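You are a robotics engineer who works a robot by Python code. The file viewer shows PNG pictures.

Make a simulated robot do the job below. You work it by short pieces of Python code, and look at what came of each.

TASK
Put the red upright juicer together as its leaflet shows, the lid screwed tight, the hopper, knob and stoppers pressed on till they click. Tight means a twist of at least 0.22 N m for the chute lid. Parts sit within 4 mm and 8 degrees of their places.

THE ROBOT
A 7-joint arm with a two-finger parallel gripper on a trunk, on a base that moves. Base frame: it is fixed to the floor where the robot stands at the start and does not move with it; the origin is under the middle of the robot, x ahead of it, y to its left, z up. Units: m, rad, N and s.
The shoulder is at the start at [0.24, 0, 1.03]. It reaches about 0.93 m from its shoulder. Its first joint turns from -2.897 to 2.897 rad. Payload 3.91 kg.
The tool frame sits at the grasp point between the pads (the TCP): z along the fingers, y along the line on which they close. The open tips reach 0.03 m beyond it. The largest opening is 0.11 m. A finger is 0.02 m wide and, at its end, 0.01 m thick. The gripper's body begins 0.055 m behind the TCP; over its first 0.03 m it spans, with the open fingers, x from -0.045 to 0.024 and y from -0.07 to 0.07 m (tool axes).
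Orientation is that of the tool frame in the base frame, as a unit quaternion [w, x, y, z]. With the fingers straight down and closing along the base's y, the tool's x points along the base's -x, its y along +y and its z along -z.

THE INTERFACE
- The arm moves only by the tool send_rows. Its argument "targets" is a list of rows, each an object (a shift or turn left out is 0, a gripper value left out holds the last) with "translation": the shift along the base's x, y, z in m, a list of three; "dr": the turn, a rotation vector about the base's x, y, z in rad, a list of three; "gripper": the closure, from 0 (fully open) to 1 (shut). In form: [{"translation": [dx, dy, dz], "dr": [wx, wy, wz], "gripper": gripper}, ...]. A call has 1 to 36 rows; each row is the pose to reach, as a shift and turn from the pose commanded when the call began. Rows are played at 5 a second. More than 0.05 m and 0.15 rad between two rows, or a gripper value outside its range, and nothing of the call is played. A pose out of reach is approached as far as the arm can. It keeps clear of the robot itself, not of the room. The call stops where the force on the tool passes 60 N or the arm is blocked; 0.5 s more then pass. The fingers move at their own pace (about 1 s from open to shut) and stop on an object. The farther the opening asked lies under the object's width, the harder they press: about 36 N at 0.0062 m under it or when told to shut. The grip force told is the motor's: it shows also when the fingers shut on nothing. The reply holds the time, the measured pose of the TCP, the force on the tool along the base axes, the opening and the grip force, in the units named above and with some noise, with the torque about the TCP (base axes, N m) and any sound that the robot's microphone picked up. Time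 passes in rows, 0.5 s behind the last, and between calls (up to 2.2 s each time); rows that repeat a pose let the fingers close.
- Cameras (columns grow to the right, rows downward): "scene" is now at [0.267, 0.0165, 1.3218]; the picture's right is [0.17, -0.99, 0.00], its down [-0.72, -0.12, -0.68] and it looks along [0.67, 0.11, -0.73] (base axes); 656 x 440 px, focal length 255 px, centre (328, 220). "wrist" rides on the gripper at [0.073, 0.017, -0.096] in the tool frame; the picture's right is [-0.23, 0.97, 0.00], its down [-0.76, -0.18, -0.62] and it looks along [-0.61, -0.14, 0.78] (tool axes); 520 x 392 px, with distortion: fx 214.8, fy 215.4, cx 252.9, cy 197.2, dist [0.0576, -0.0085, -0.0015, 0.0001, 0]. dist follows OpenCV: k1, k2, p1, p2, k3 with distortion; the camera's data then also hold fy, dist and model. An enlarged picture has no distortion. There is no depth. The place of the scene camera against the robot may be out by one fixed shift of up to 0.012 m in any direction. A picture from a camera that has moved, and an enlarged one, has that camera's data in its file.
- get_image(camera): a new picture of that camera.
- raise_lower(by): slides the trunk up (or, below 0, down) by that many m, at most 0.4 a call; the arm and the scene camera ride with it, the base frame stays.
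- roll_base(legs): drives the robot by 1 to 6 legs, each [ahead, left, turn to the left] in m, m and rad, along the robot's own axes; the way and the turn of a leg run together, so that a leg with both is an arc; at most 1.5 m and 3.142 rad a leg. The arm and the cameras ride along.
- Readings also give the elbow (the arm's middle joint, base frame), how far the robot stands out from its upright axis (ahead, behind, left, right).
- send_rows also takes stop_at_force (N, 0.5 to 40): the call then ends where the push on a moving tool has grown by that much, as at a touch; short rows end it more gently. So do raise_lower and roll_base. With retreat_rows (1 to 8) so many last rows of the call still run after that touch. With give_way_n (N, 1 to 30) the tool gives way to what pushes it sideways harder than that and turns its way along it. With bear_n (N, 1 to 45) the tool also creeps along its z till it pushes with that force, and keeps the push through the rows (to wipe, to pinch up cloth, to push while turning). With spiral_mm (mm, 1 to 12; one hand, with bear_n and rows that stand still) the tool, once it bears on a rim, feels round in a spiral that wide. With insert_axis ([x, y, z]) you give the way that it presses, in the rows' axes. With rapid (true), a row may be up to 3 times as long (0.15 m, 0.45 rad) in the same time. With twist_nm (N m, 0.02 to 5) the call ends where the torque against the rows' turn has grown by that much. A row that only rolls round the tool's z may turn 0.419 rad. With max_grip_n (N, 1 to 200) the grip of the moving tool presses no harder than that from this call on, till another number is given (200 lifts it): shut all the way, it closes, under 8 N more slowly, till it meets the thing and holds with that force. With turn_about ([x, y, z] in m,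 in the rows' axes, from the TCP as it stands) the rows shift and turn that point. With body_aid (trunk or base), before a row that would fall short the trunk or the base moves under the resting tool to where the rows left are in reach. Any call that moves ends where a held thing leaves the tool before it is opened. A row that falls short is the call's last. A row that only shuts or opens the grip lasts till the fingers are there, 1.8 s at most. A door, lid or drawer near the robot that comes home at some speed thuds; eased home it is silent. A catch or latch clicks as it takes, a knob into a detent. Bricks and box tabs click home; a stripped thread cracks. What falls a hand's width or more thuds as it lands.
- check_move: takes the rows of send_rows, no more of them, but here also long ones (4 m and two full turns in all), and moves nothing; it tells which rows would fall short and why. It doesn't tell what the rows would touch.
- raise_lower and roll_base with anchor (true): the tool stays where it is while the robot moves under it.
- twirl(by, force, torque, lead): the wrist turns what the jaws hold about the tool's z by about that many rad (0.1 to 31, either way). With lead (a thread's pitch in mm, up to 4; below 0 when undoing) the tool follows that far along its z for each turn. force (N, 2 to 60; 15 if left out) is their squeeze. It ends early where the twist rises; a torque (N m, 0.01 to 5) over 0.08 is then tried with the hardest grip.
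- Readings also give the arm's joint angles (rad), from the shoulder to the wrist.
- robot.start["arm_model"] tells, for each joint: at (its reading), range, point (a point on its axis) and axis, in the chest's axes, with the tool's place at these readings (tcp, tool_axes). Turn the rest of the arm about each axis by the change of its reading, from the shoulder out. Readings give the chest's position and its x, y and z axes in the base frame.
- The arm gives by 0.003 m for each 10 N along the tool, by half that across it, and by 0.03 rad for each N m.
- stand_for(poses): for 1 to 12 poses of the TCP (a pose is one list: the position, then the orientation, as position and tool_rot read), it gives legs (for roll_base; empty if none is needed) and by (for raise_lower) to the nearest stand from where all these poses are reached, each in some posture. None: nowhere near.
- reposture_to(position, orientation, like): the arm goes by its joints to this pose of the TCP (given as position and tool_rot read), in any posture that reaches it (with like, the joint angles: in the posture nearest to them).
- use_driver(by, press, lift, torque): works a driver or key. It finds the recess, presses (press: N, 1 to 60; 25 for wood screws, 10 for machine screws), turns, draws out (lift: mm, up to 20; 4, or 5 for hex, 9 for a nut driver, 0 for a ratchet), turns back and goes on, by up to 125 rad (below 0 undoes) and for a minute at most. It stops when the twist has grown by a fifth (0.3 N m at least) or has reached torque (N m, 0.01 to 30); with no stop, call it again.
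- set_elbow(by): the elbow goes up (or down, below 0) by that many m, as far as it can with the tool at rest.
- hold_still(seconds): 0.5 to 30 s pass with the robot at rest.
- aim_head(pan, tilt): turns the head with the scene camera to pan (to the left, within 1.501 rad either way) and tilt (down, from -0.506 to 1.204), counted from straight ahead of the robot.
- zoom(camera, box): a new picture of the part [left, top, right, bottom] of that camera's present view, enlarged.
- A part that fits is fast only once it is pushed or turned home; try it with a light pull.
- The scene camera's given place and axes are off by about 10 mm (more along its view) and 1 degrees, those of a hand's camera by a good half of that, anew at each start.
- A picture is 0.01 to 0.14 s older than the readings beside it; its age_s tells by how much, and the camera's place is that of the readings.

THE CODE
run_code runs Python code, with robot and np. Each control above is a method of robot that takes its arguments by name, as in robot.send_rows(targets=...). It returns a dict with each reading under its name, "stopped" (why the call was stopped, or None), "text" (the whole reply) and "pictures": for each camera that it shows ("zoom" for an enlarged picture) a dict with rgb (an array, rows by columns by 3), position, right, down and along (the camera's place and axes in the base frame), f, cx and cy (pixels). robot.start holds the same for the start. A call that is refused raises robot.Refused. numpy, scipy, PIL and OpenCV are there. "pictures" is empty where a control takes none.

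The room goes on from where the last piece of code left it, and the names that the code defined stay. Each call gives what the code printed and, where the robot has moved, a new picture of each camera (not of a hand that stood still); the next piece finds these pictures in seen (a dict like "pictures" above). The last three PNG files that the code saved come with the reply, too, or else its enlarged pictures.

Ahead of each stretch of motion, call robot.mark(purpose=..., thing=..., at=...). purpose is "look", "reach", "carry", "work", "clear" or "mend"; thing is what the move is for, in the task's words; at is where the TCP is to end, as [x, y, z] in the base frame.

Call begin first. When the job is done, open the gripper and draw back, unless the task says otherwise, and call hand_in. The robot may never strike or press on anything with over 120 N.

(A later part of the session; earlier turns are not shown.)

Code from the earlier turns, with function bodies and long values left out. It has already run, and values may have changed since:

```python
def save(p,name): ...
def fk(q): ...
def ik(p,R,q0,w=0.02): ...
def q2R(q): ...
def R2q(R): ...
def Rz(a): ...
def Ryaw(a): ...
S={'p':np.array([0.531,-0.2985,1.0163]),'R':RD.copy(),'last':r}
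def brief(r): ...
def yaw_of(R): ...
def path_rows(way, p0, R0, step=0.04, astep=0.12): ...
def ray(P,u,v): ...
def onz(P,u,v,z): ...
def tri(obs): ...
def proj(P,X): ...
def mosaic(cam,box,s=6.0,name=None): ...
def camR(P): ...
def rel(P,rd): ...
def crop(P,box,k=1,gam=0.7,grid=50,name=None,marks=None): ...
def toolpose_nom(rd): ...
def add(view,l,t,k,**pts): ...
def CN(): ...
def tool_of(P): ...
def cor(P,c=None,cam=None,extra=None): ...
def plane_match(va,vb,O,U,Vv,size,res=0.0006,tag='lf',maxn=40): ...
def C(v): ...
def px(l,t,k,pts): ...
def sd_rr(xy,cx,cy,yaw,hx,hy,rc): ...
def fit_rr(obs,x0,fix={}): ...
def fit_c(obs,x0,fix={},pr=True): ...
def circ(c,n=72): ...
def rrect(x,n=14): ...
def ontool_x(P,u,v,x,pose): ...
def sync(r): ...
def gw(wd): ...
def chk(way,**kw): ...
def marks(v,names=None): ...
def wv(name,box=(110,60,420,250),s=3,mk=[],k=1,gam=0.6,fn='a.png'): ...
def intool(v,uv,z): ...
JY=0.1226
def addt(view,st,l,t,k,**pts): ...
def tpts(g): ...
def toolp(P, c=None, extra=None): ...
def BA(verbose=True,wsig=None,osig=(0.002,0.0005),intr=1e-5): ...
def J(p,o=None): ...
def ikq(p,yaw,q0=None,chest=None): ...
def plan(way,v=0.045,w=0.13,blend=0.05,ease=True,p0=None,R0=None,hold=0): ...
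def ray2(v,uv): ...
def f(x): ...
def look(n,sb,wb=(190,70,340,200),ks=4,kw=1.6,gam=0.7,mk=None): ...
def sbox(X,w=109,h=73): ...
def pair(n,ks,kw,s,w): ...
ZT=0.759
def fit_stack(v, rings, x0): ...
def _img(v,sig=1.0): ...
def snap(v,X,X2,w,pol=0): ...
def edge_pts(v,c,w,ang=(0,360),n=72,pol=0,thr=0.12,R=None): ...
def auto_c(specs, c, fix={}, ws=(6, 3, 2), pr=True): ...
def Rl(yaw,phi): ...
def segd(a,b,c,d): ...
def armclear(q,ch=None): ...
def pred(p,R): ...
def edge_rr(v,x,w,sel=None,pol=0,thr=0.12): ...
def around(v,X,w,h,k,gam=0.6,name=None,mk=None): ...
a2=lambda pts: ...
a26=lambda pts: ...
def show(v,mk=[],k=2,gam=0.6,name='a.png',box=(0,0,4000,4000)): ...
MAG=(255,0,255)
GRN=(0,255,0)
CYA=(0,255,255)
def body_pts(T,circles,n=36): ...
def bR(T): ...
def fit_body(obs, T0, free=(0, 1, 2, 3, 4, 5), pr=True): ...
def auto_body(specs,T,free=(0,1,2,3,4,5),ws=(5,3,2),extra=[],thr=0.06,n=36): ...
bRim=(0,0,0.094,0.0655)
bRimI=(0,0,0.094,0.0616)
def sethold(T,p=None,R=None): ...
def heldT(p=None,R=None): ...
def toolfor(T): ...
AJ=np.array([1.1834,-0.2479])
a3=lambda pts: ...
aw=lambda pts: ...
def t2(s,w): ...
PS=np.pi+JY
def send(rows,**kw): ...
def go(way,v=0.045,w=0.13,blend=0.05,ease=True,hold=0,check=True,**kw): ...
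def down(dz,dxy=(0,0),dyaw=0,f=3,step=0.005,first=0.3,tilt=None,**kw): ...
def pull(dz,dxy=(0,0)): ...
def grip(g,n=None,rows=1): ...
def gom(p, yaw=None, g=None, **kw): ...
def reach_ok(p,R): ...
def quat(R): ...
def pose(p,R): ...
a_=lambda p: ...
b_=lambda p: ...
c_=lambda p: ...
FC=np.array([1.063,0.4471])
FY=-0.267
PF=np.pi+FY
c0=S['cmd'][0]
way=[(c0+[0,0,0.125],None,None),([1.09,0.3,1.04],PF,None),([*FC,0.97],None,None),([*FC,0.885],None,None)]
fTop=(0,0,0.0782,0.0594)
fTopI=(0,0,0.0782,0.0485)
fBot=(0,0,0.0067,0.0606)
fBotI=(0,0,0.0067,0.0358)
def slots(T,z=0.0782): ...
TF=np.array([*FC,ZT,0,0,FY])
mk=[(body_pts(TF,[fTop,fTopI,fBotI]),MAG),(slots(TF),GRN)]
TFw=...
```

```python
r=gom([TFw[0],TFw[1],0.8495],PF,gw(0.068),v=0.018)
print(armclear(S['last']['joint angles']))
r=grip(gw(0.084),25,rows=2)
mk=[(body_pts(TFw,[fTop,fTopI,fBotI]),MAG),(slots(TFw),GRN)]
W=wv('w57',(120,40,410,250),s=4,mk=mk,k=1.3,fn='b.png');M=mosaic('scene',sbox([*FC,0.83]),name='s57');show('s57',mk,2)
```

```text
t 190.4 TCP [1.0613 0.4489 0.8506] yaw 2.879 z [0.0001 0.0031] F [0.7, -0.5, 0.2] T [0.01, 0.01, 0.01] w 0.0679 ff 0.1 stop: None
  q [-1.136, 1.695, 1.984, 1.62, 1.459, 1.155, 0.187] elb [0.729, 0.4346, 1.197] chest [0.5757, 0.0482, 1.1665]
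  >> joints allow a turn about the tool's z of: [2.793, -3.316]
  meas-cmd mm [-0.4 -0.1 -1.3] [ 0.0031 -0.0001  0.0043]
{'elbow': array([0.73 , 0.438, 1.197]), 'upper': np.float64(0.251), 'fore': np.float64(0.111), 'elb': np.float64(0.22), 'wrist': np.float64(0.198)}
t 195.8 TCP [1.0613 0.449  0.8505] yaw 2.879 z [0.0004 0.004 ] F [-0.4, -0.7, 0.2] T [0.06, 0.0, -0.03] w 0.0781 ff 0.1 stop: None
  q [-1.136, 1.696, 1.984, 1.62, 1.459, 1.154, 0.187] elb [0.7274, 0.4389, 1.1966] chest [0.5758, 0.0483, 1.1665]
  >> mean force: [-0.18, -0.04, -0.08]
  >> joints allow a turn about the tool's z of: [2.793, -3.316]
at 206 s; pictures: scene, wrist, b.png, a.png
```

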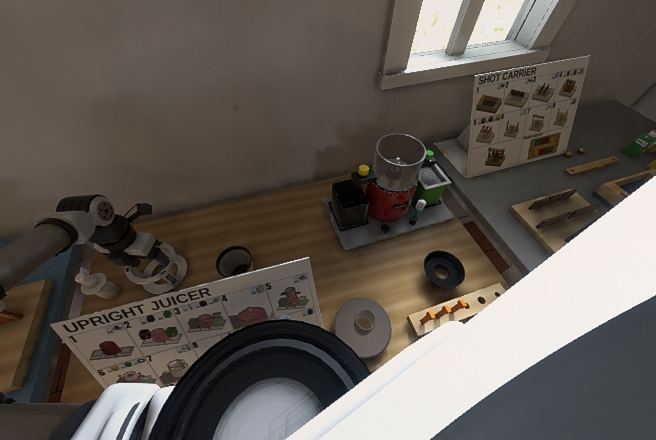

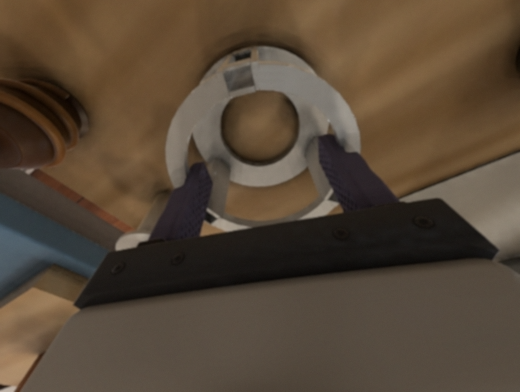

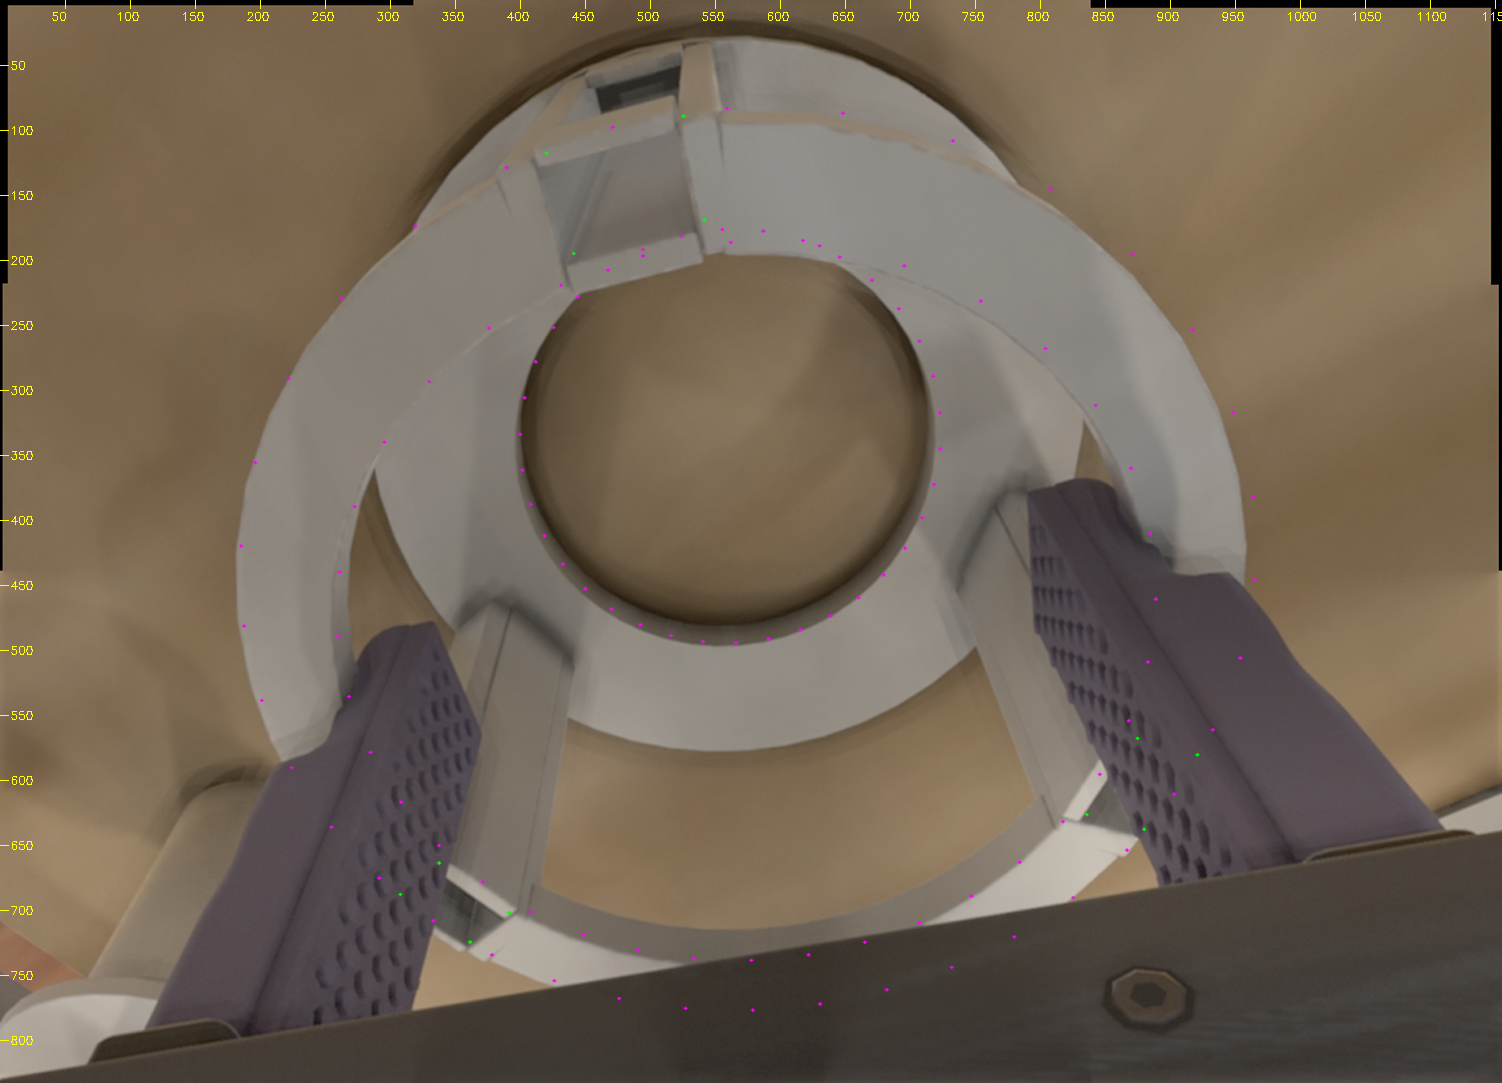

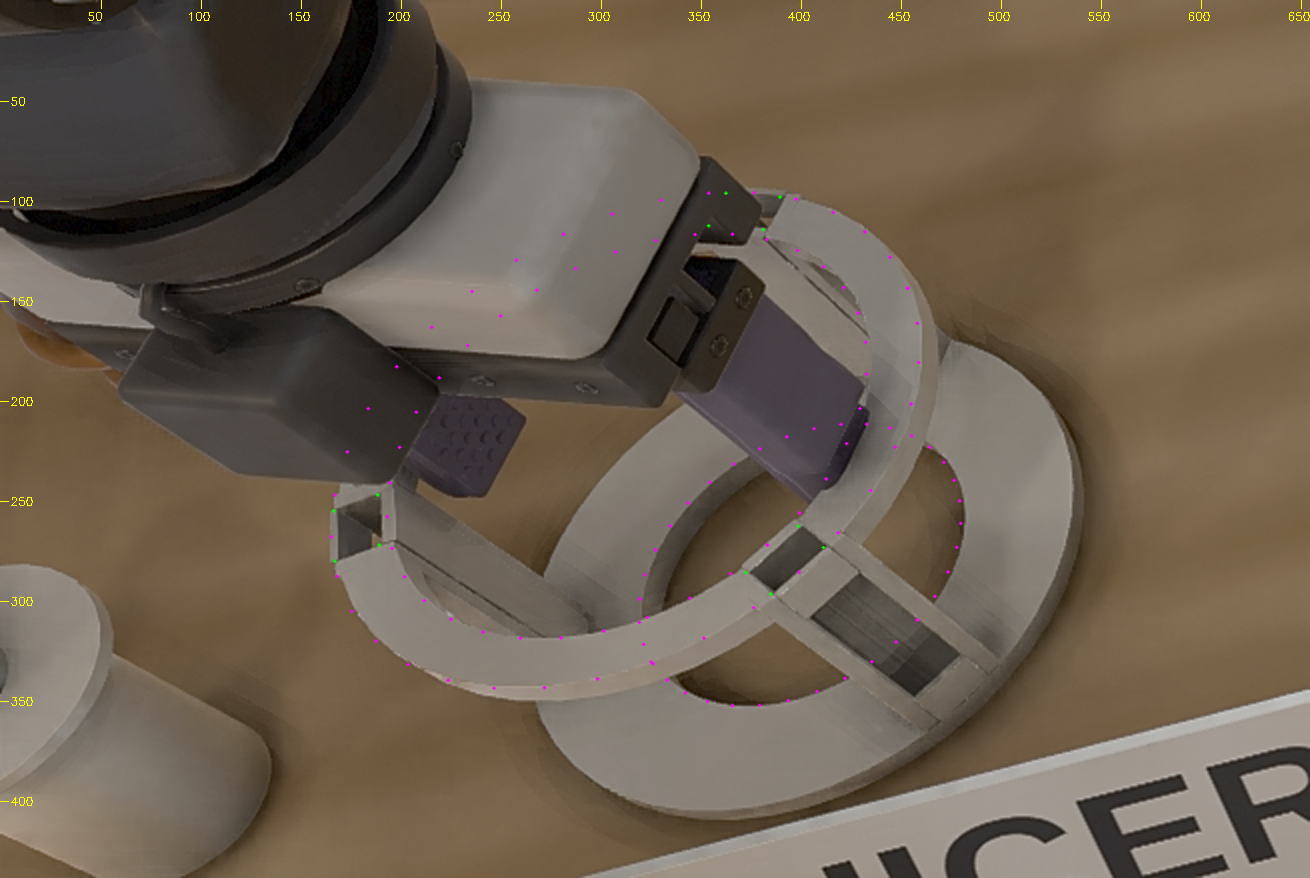

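```python
TFw=auto_body([('w57',fTop,(30,85),-1),('w57',fTop,(280,325),-1),('w57',fTopI,(155,205),1),('w57',fBotI,(40,320),0)],TFw,free=(0,1),ws=(8,4,2))
sethold(TFw)
robot.mark(purpose='carry',thing='wiper frame',at=[*AJ,1.005])
r=send([{'translation':[0,0,z]} for z in (0.004,0.011,0.019,0.025,0.028,0.028)])
Th=heldT();mk=[(body_pts(Th,[fTop,fTopI,fBotI]),MAG),(slots(Th),GRN)]
W=wv('w58',(120,40,410,250),s=4,mk=mk,k=1.3,fn='b.png');M=mosaic('scene',sbox([*FC,0.83]),name='s58');show('s58',mk,2)
```

```text
T [ 1.062   0.4492  0.759   0.      0.     -0.267 ] rms [(0.1, 36), (0.09, 35), (0.23, 6), (0.16, 35)]
held at [ 0.0006 -0.      0.0915]
t 207.5 TCP [1.0614 0.4475 0.8785] yaw 2.877 z [0.0005 0.0029] F [-0.5, -0.1, -1.1] T [0.01, 0.02, 0.03] w 0.0781 ff 0.0 stop: None
  q [-1.152, 1.738, 1.948, 1.641, 1.422, 1.187, 0.192] elb [0.7246, 0.4377, 1.2152] chest [0.5758, 0.0483, 1.1665]
  >> joints allow a turn about the tool's z of: [2.793, -3.491]
  meas-cmd mm [-0.3 -1.5 -1.4] [ 0.0029 -0.0005  0.0027]
at 217 s; pictures: scene, wrist, b.png, a.png
```

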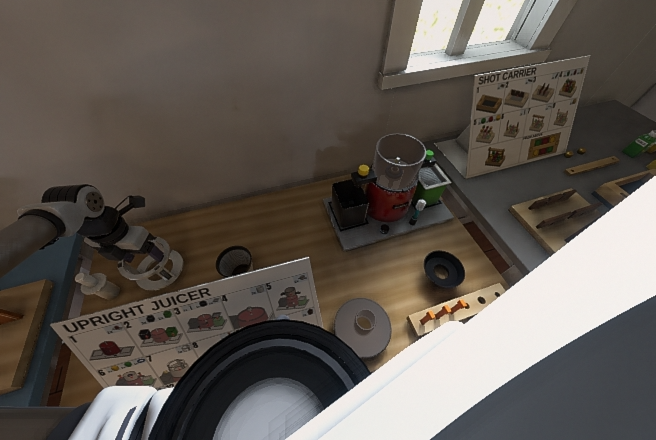

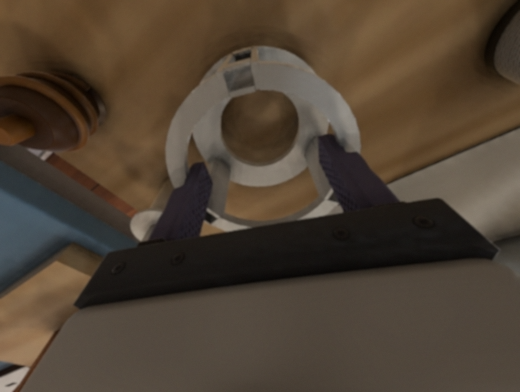

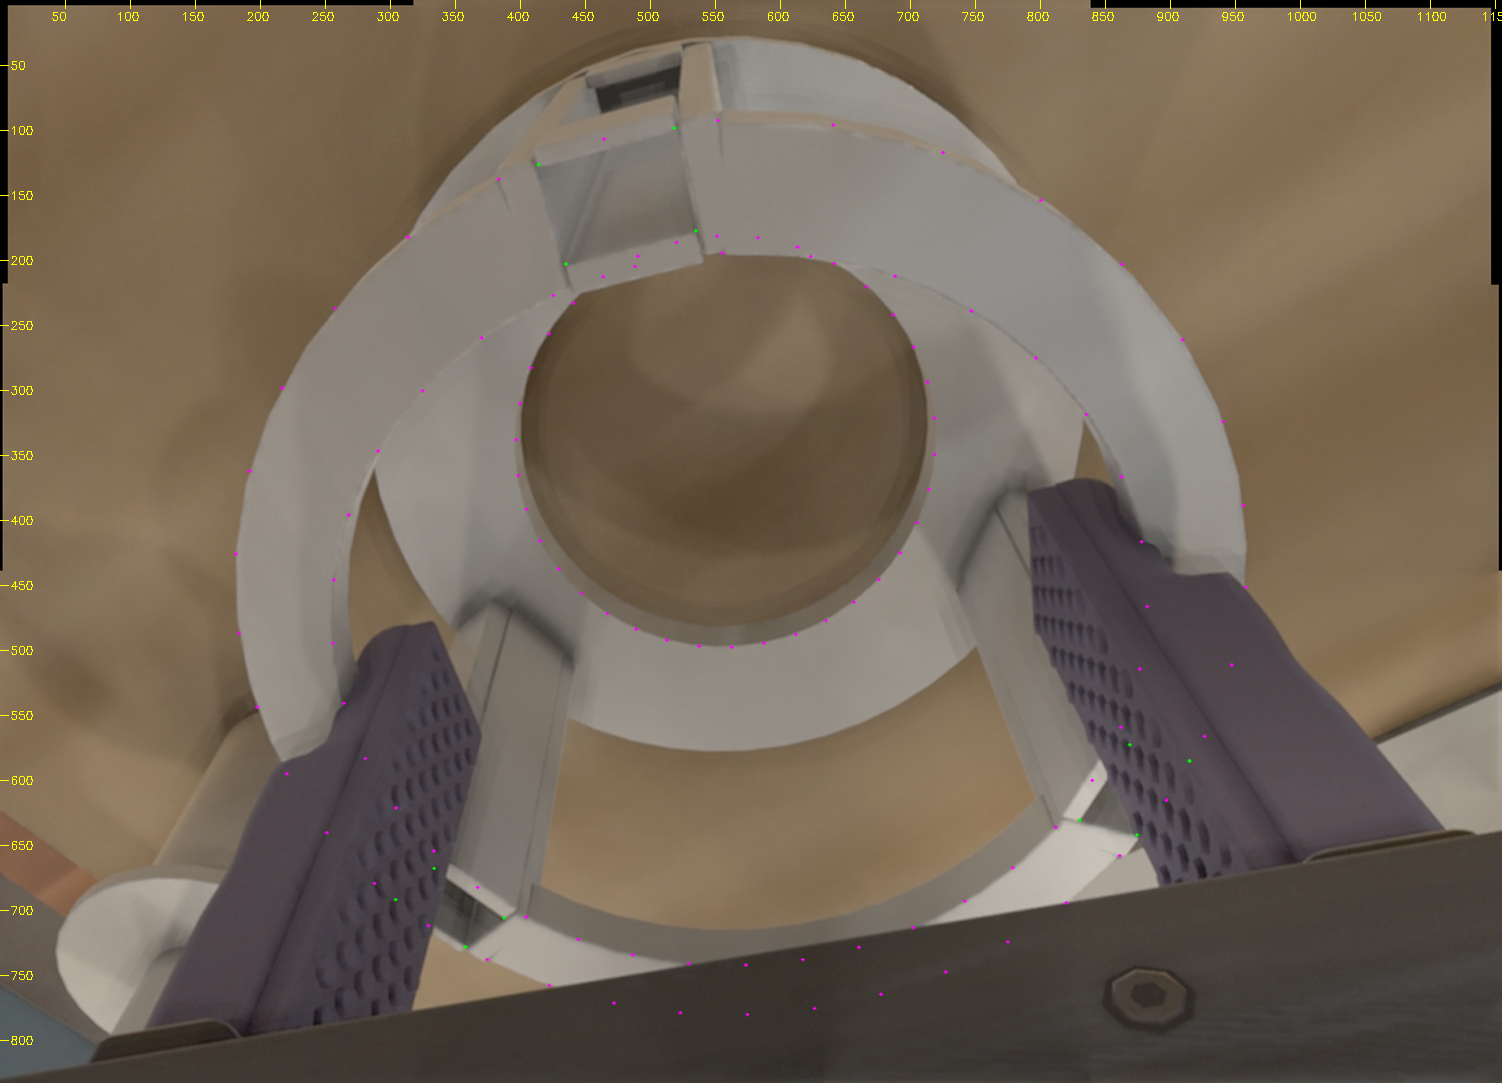

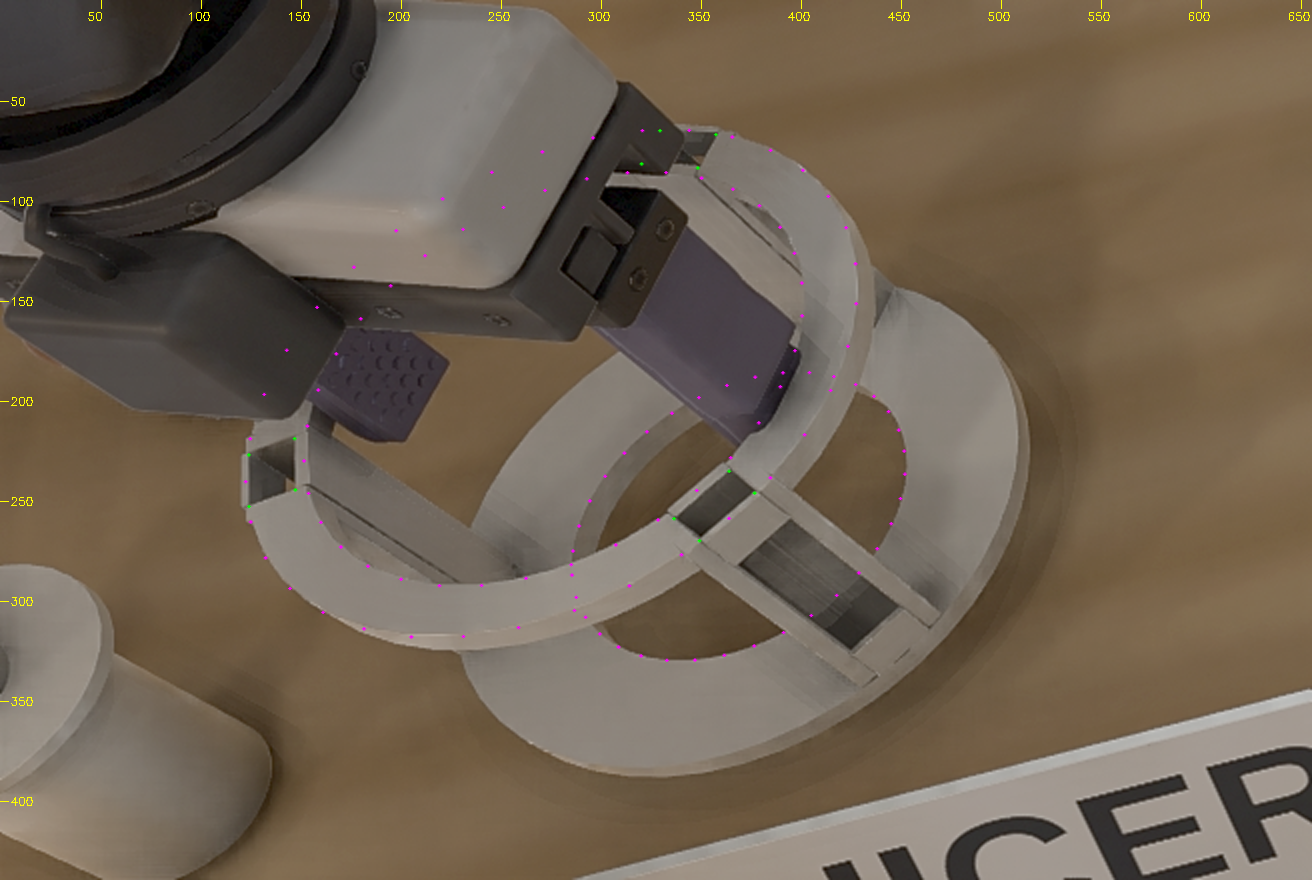

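```python
pA,RA=toolfor([*AJ,1.011,0,0,JY]);pB,RB=toolfor([*AJ,1.03,0,0,JY])
c0=S['cmd'][0]
r=go([(c0+[0.005,0,0.12],None,None),([1.15,0.0,1.125],RB,None),(pB,RB,None),(pA,RA,None)],v=0.04,blend=[0.06,0.08,0.015])
Th=heldT();print(Th)
mk=[(body_pts(Th,[fTop,fTopI,fBotI,fBot]),MAG),(slots(Th),GRN),(circ([*AJ,1.0035,0.0616]),CYA),(circ([*AJ,0.9686,0.0045],12),CYA)]
W=wv('w59',(120,20,410,250),s=4,mk=mk,k=1.3,fn='b.png');M=mosaic('scene',sbox([*AJ,1.03]),name='s59');show('s59',mk,2.4)
```

```text
t 224.5 TCP [ 1.1836 -0.2488  1.1008] yaw -3.014 z [-0.0019  0.0112] F [-0.1, 0.2, -0.9] T [-0.02, 0.0, 0.01] w 0.0782 ff 0.1 stop: None
  q [0.304, 1.874, 1.613, 1.22, 1.274, 1.649, -1.299] elb [1.0155, 0.0665, 1.2732] chest [0.5749, 0.048, 1.1653]
  >> joints allow a turn about the tool's z of: [4.189, -1.745]
  meas-cmd mm [ 0.8 -0.5 -1.7] [0.0074 0.0007 0.0001]
[ 1.1841 -0.2477  1.0093  0.0074  0.0007  0.1227]
at 234 s; pictures: scene, wrist, b.png, a.png
```

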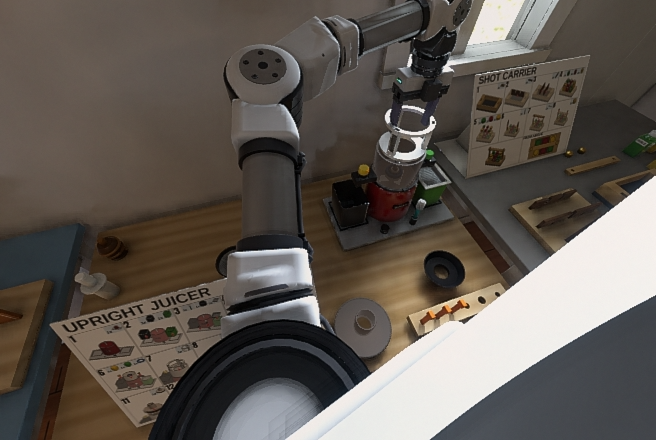

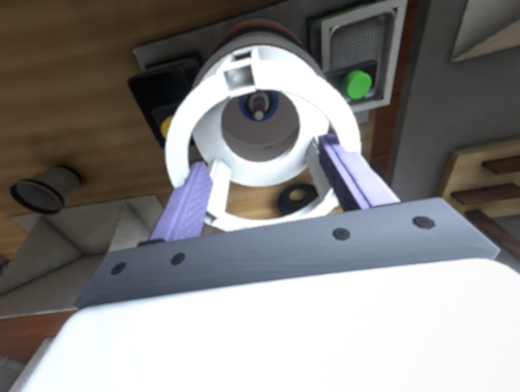

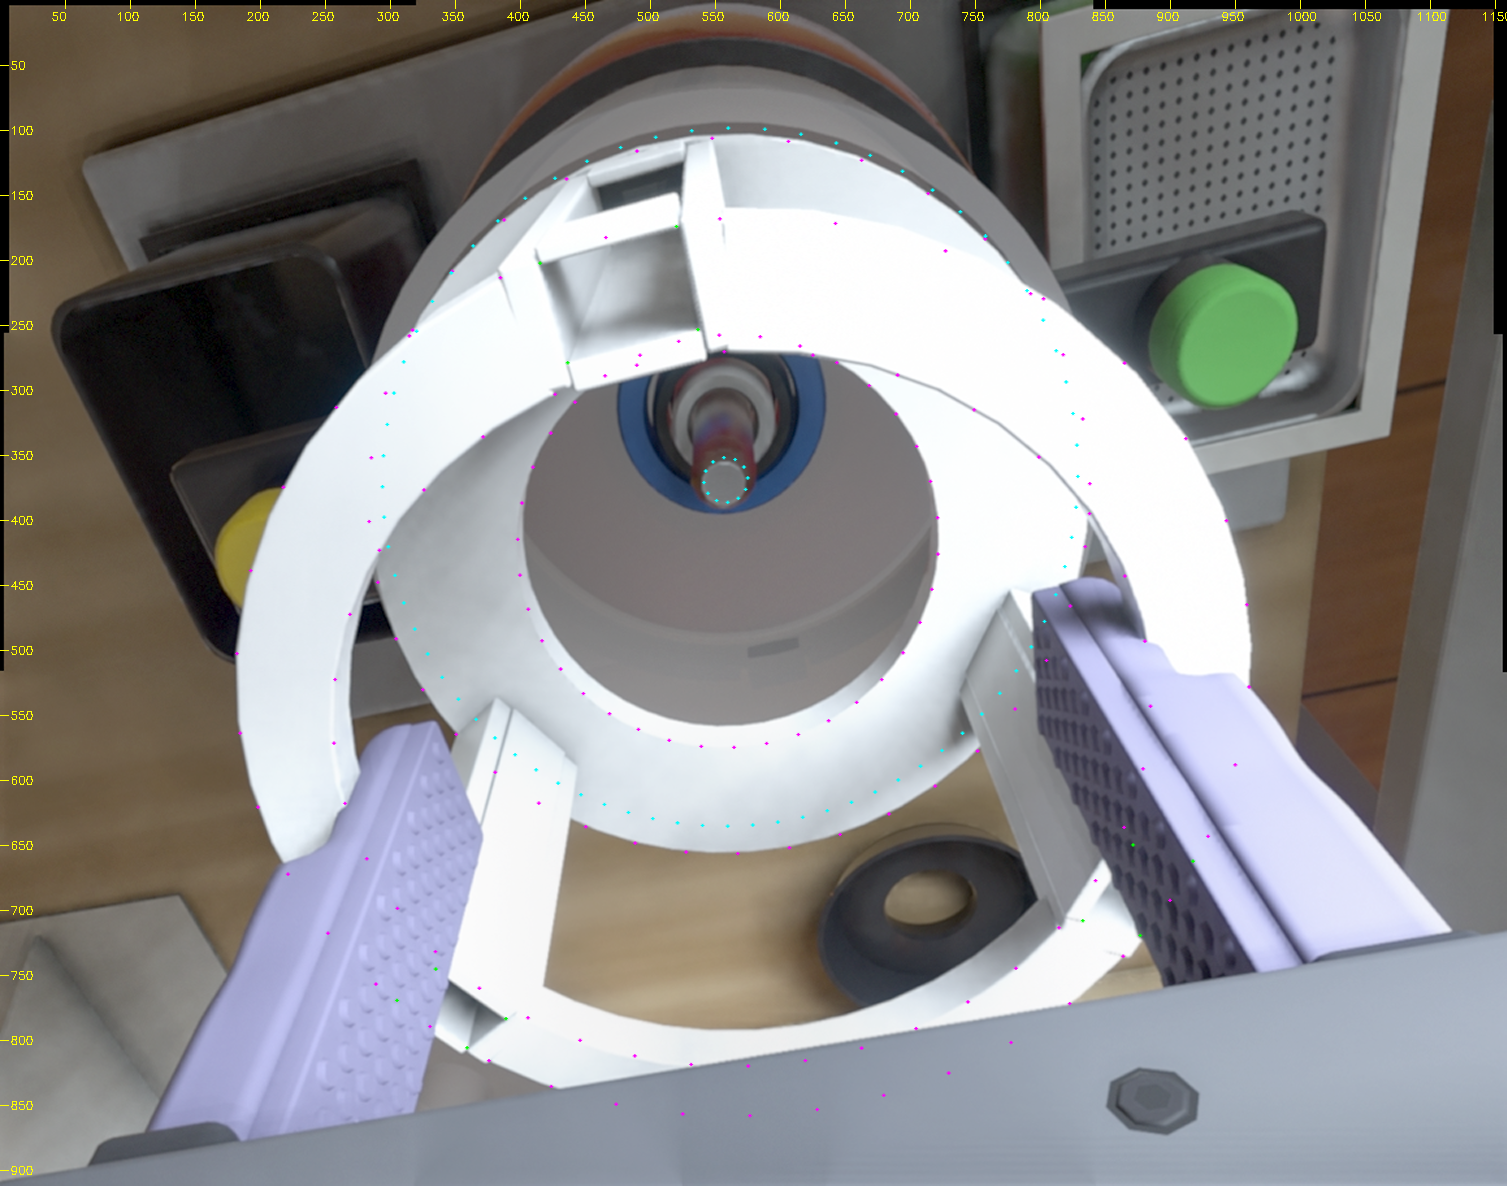

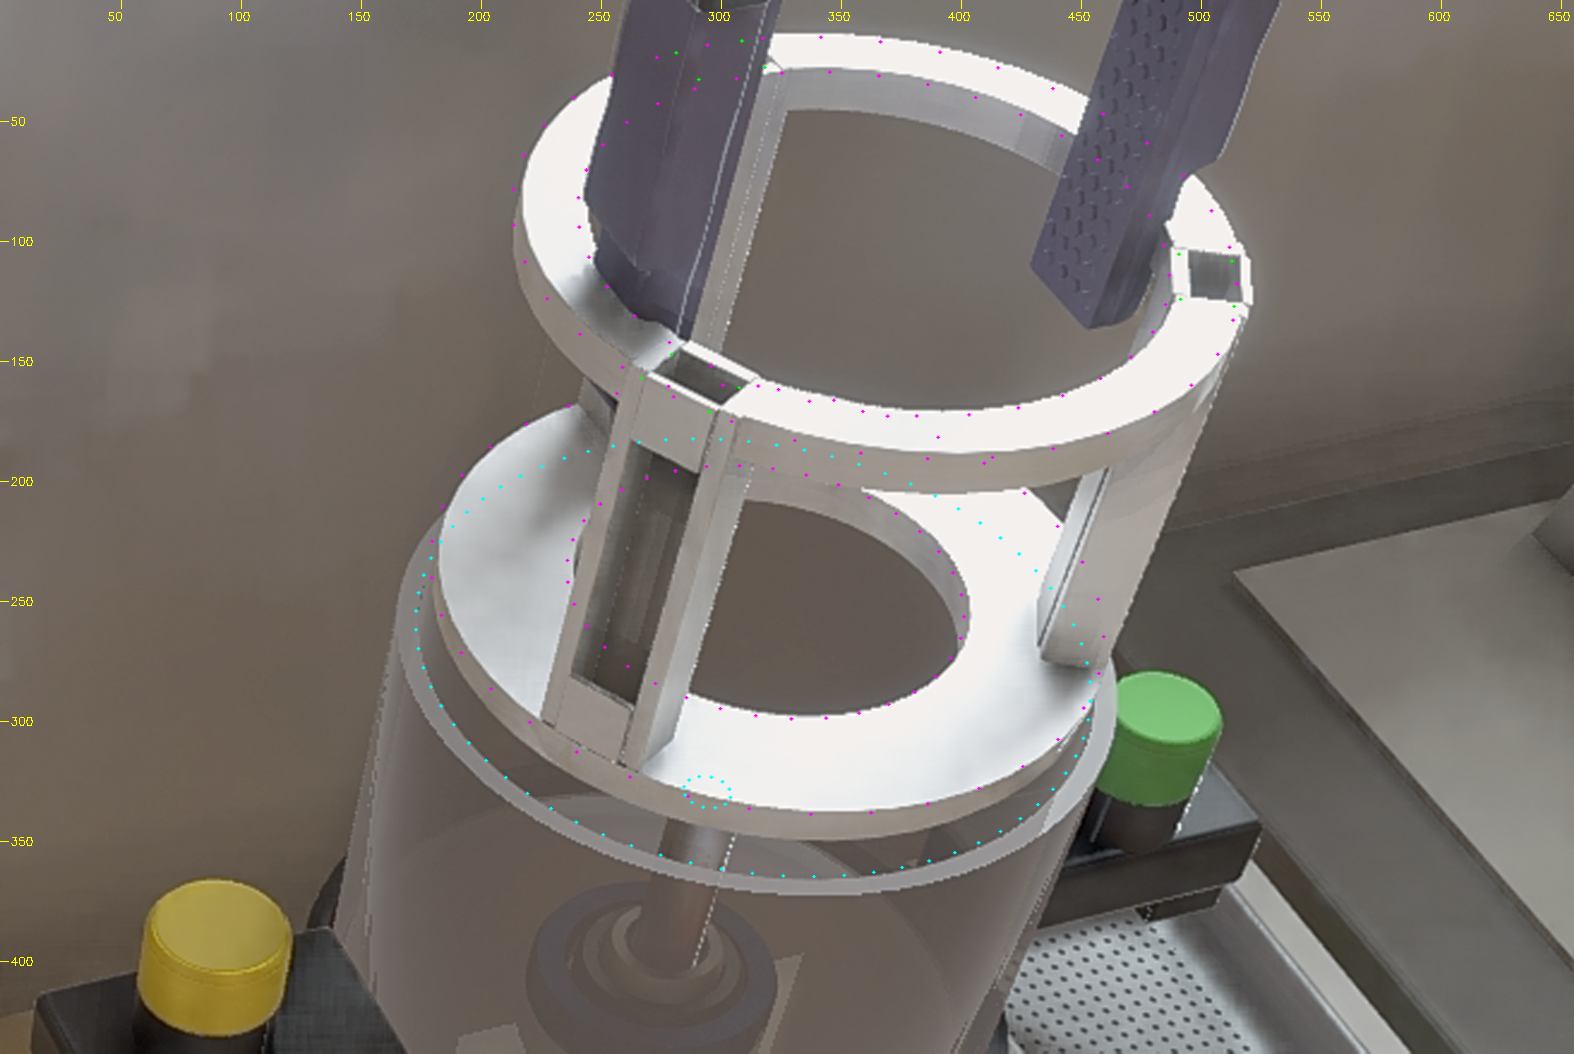

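```python
TB=np.array([*AJ,0.9095,0,0,JY])
print('bowl scene');TBs=auto_body([('s59',bRim,(75,260),-1),('s59',bRimI,(100,230),1)],TB,free=(0,1),thr=0.04)
print('frame scene');TFs=auto_body([('s59',fTop,(270,350),-1),('s59',fTop,(40,100),-1),('s59',fTop,(150,230),-1),('s59',fTopI,(150,230),1),('s59',fBot,(40,110),-1),('s59',fBot,(150,230),-1),('s59',fBotI,(140,300),1)],Th,free=(0,1,3,4))
print('bowl wrist');TBw=fit_body([('w59',bRimI,px(0,0,1.3,[(730,122),(600,150),(860,146),(540,178)])),('w59',bRim,px(0,0,1.3,[(730,87)])),('w59',(0,0,0.9686-0.9095),px(0,0,1.3,[(724,483)]))],TB,free=(0,1))
print('frame wrist');TFw=auto_body([('w59',fTop,(40,85),-1),('w59',fTop,(270,315),-1),('w59',fBot,(-35,-5),-1),('w59',fBot,(150,210),-1),('w59',fBotI,(40,140),1),('w59',fBotI,(220,320),1)],Th,free=(0,1))
print('rel s',(TFs-TBs).round(4),'rel w',(TFw-TBw).round(4))
print('r bottom',auto_c([('w59',(-35,-5),-1),('w59',(150,215),-1)],[*TFw[:2],TFw[2]+0.0067,0.0606],fix={'z':TFw[2]+0.0067,'cy':TFw[1]}))
print('r bowl',auto_c([('s53',(0,360),1)],[*AJ,1.0035,0.0616],fix={'z':1.0035}))
```

```text
bowl scene
T [ 1.1824 -0.2482  0.9095  0.      0.      0.1226] rms [(0.23, 35), (0.16, 36)]
frame scene
T [ 1.1848 -0.2493  1.0093  0.0117  0.0028  0.1227] rms [(0.46, 29), (0.14, 34), (0.15, 36), (0.16, 36), (0.18, 36), (0.37, 35), (0.24, 36)]
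bowl wrist
T [ 1.1841 -0.2475  0.9095  0.      0.      0.1226] rms [(0.15, 4), (0.27, 1), (0.72, 3)]
frame wrist
T [ 1.1844 -0.2477  1.0093  0.0074  0.0007  0.1227] rms [(0.16, 36), (0.13, 36), (0.09, 36), (0.13, 36), (0.24, 9), (0.09, 36)]
rel s [ 0.0024 -0.001   0.0998  0.0117  0.0028  0.0001] rel w [ 0.0003 -0.0002  0.0998  0.0074  0.0007  0.0001]
{'cx': 1.1844, 'cy': -0.2477, 'z': 1.016, 'r': 0.0606} res rms 0.10 n 144
r bottom [ 1.1844 -0.2477  1.016   0.0606]
{'cx': 1.1822, 'cy': -0.2481, 'z': 1.0035, 'r': 0.0616} res rms 0.18 n 47
r bowl [ 1.1822 -0.2481  1.0035  0.0616]
at 234 s; pictures: none, as the robot has not moved
```

```python
robot.mark(purpose='carry',thing='wiper frame',at=[*AJ,1.004])
dx,dy=-0.0005,0.0009;tl=np.array([-0.008,-0.001,0])
rows=[{'translation':[dx*0.6,dy*0.6,-0.001],'dr':(tl*0.6).tolist()}]+[{'translation':[dx,dy,-z],'dr':tl.tolist()} for z in [0.002,0.004,0.007]+list(np.arange(0.012,0.1031,0.005))]
r=send(rows,stop_at_force=4)
Th=heldT();print(Th)
mk=[(body_pts(Th,[fTop,fTopI,fBotI,fBot]),MAG),(circ([*AJ,1.0035,0.0616]),CYA)]
W=wv('w60',(120,20,410,250),s=4,mk=mk,k=1.3,fn='b.png');M=mosaic('scene',sbox([*AJ,0.99]),name='s60');show('s60',mk,2.4)
```

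```text
t 240.1 TCP [ 1.1841 -0.2486  1.0054] yaw -3.016 z [-0.0024  0.0038] F [-0.7, 0.8, 0.0] T [-0.01, -0.03, -0.03] w 0.0782 ff 0.0 stop: stopped in row 23: the force on the tool changed by as much as was asked; the commanded pose now lies on the row's line, as far along as the tool got
  q [0.278, 1.758, 1.695, 1.311, 1.358, 1.506, -1.339] elb [1.0246, 0.0761, 1.2272] chest [0.5747, 0.0479, 1.1652]
  >> joints allow a turn about the tool's z of: [4.363, -1.92]
  >> stopped in row 23: the force on the tool changed by as much as was asked; the commanded pose now lies on the row's line, as far along as the tool got
[ 1.1845 -0.2481  0.9139 -0.0001  0.0013  0.1207]
at 250 s; pictures: scene, wrist, b.png, a.png
```

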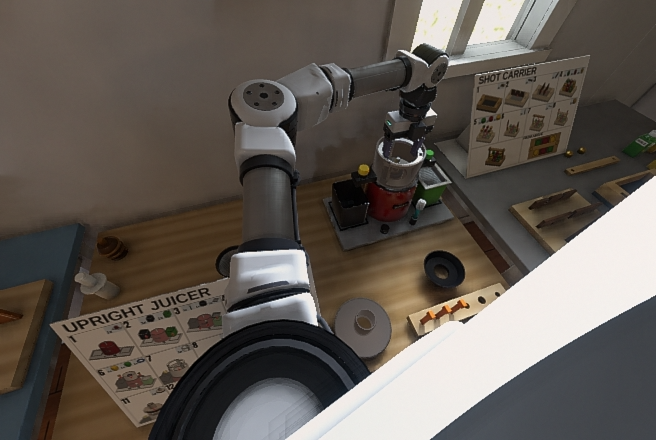

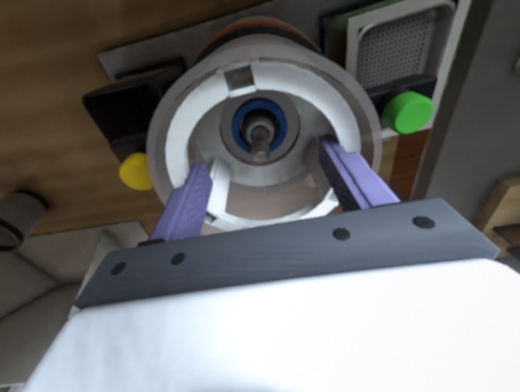

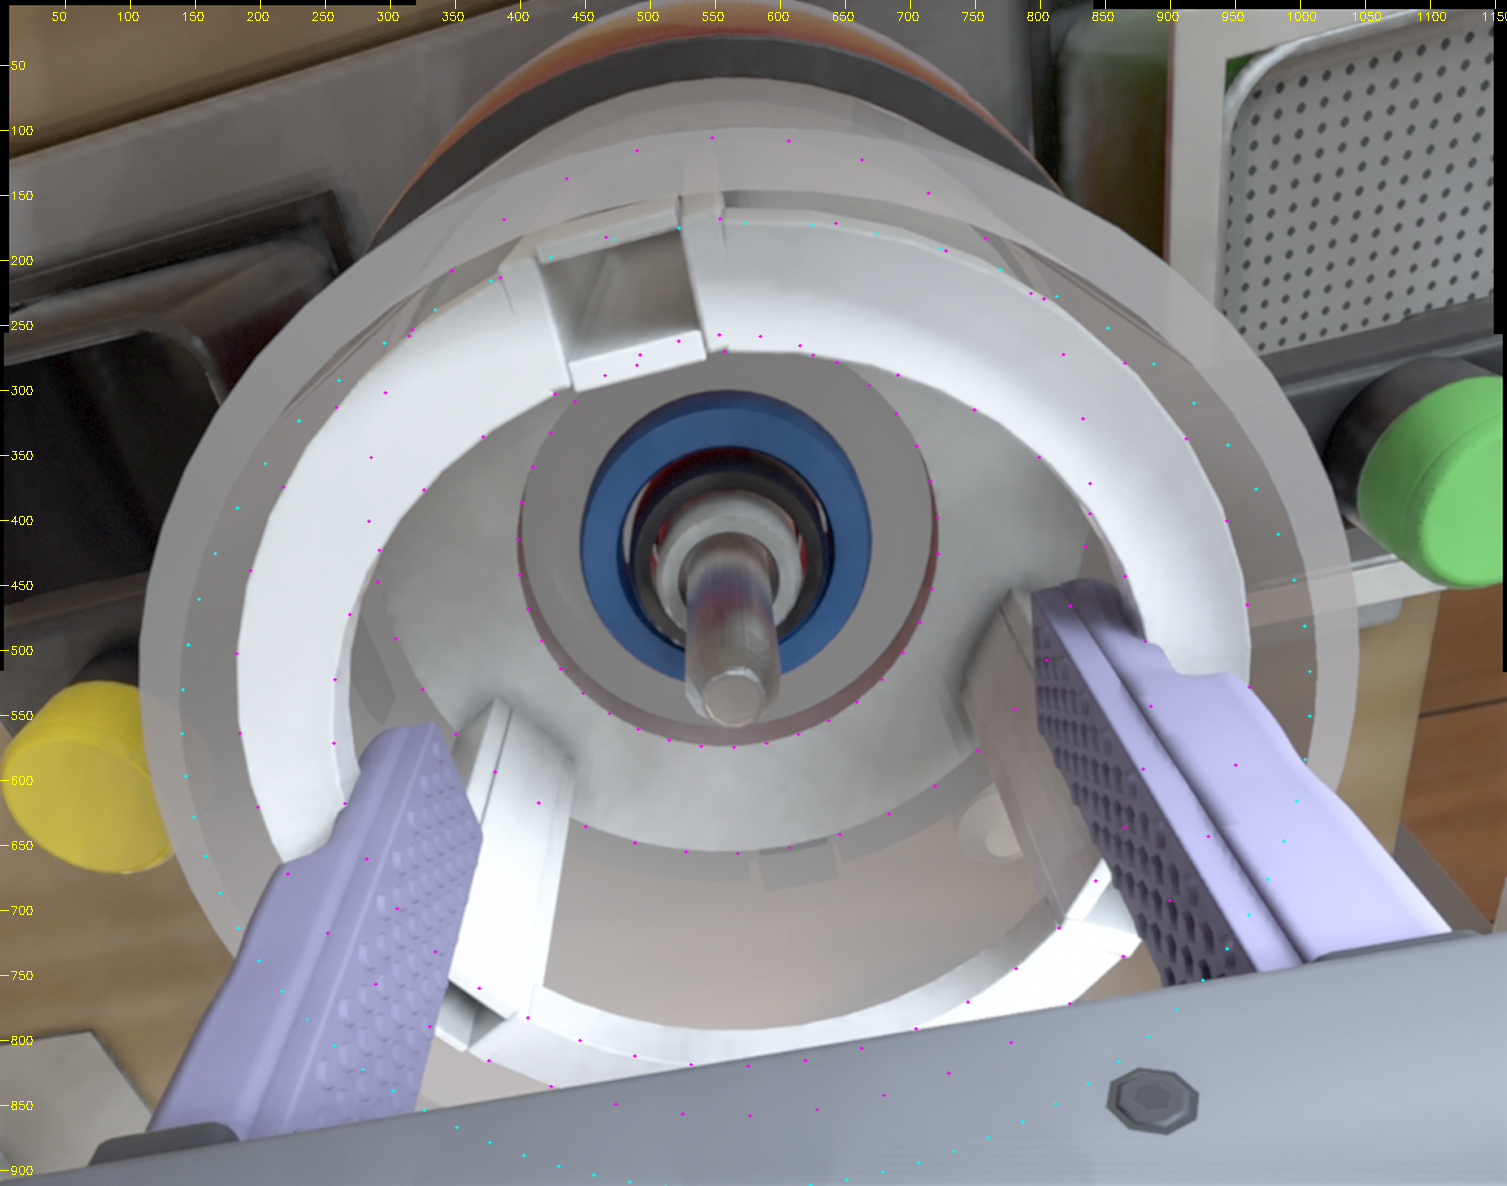

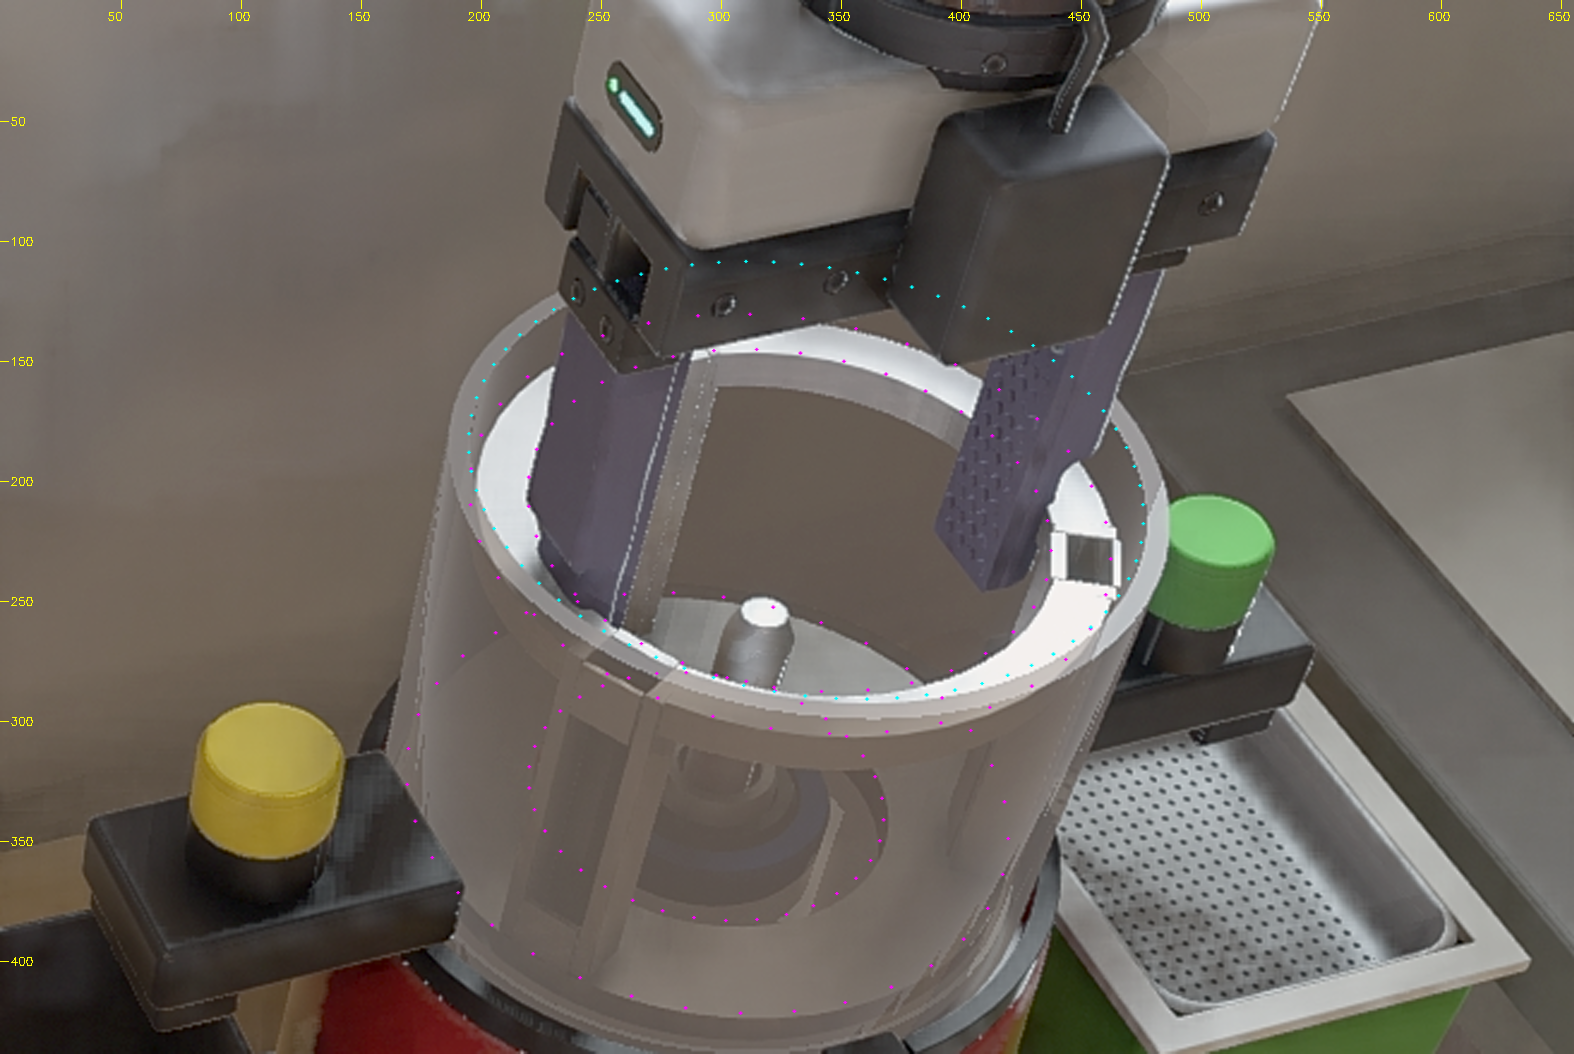

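```python
WP=[np.array([0.8048,-0.2976]),np.array([0.7995,-0.2559]),np.array([0.7942,-0.2142])];PW=np.pi/2+0.1258
S['cmd']=None
for w_ in WP: print(pred([*w_,0.876],Ryaw(PW)))
c0=S['p']
way=[(c0+[0,0,0.065],None,None),([1.06,-0.27,1.06],PS-0.6,gw(0.03)),([*WP[0],0.98],PW,None),([*WP[0],0.90],None,None)]
chk(way+[([*WP[0],0.876],None,None)])
robot.mark(purpose='clear',thing='wiper frame',at=[*AJ,1.06])
r=grip(gw(0.06),20)
robot.mark(purpose='reach',thing='wiper',at=[*WP[0],0.876])
r=go(way,blend=[0.022,0.06,0.035])
print(armclear(S['last']['joint angles']))
def boxpts(c,z,yaw,a,b): return np.array([[c[0]+i*a*np.cos(yaw)-j*b*np.sin(yaw),c[1]+i*a*np.sin(yaw)+j*b*np.cos(yaw),z] for i in(-1,1) for j in(-1,1)])
mk=[(boxpts(w_,0.8545,0.1258,0.00825,0.00425),MAG) for w_ in WP]
W=wv('w61',(190,60,340,230),s=6,mk=mk,k=1.3,fn='b.png');M=mosaic('scene',sbox([*WP[1],0.85]),name='s61');show('s61',mk,2)
```

```text
(array([ 0.54,  1.62,  1.83,  2.12,  1.67,  1.32, -0.87]), {'elbow': array([ 1.016, -0.018,  1.173]), 'upper': np.float64(0.153), 'fore': np.float64(0.207), 'elb': np.float64(0.197), 'wrist': np.float64(0.352)})
(array([ 0.46,  1.63,  1.85,  2.25,  1.71,  1.32, -0.92]), {'elbow': array([1.023, 0.012, 1.176]), 'upper': np.float64(0.155), 'fore': np.float64(0.189), 'elb': np.float64(0.197), 'wrist': np.float64(0.314)})
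(array([ 0.37,  1.63,  1.87,  2.38,  1.75,  1.32, -0.96]), {'elbow': array([1.028, 0.044, 1.178]), 'upper': np.float64(0.157), 'fore': np.float64(0.167), 'elb': np.float64(0.2), 'wrist': np.float64(0.277)})
17 rows: every row is in reach
t 253.2 TCP [ 1.1841 -0.2486  1.0055] yaw -3.016 z [-0.0033  0.0037] F [0.4, -1.1, 0.3] T [-0.03, 0.03, 0.04] w 0.0598 ff 0.0 stop: None
  q [0.278, 1.758, 1.695, 1.311, 1.358, 1.506, -1.339] elb [1.0246, 0.0761, 1.2272] chest [0.5749, 0.0479, 1.1653]
  >> mean force: [-0.33, 0.1, 0.18]
  >> joints allow a turn about the tool's z of: [4.363, -1.92]
t 257.0 TCP [ 0.8027 -0.2954  0.8992] yaw 1.702 z [ 0.0019 -0.0028] F [-0.1, 0.0, 0.2] T [-0.01, 0.02, -0.03] w 0.0299 ff 0.0 stop: None
  q [0.534, 1.66, 1.789, 2.147, 1.618, 1.34, -0.883] elb [1.0163, -0.0151, 1.1872] chest [0.5749, 0.0483, 1.1639]
  >> joints allow a turn about the tool's z of: [3.84, -2.094]
  meas-cmd mm [-2.1  2.2 -0.8] [-0.0028 -0.0019  0.0051]
{'elbow': array([ 1.016, -0.015,  1.188]), 'upper': np.float64(0.162), 'fore': np.float64(0.217), 'elb': np.float64(0.208), 'wrist': np.float64(0.35)}
at 257 s; pictures: scene, wrist, b.png, a.png
```

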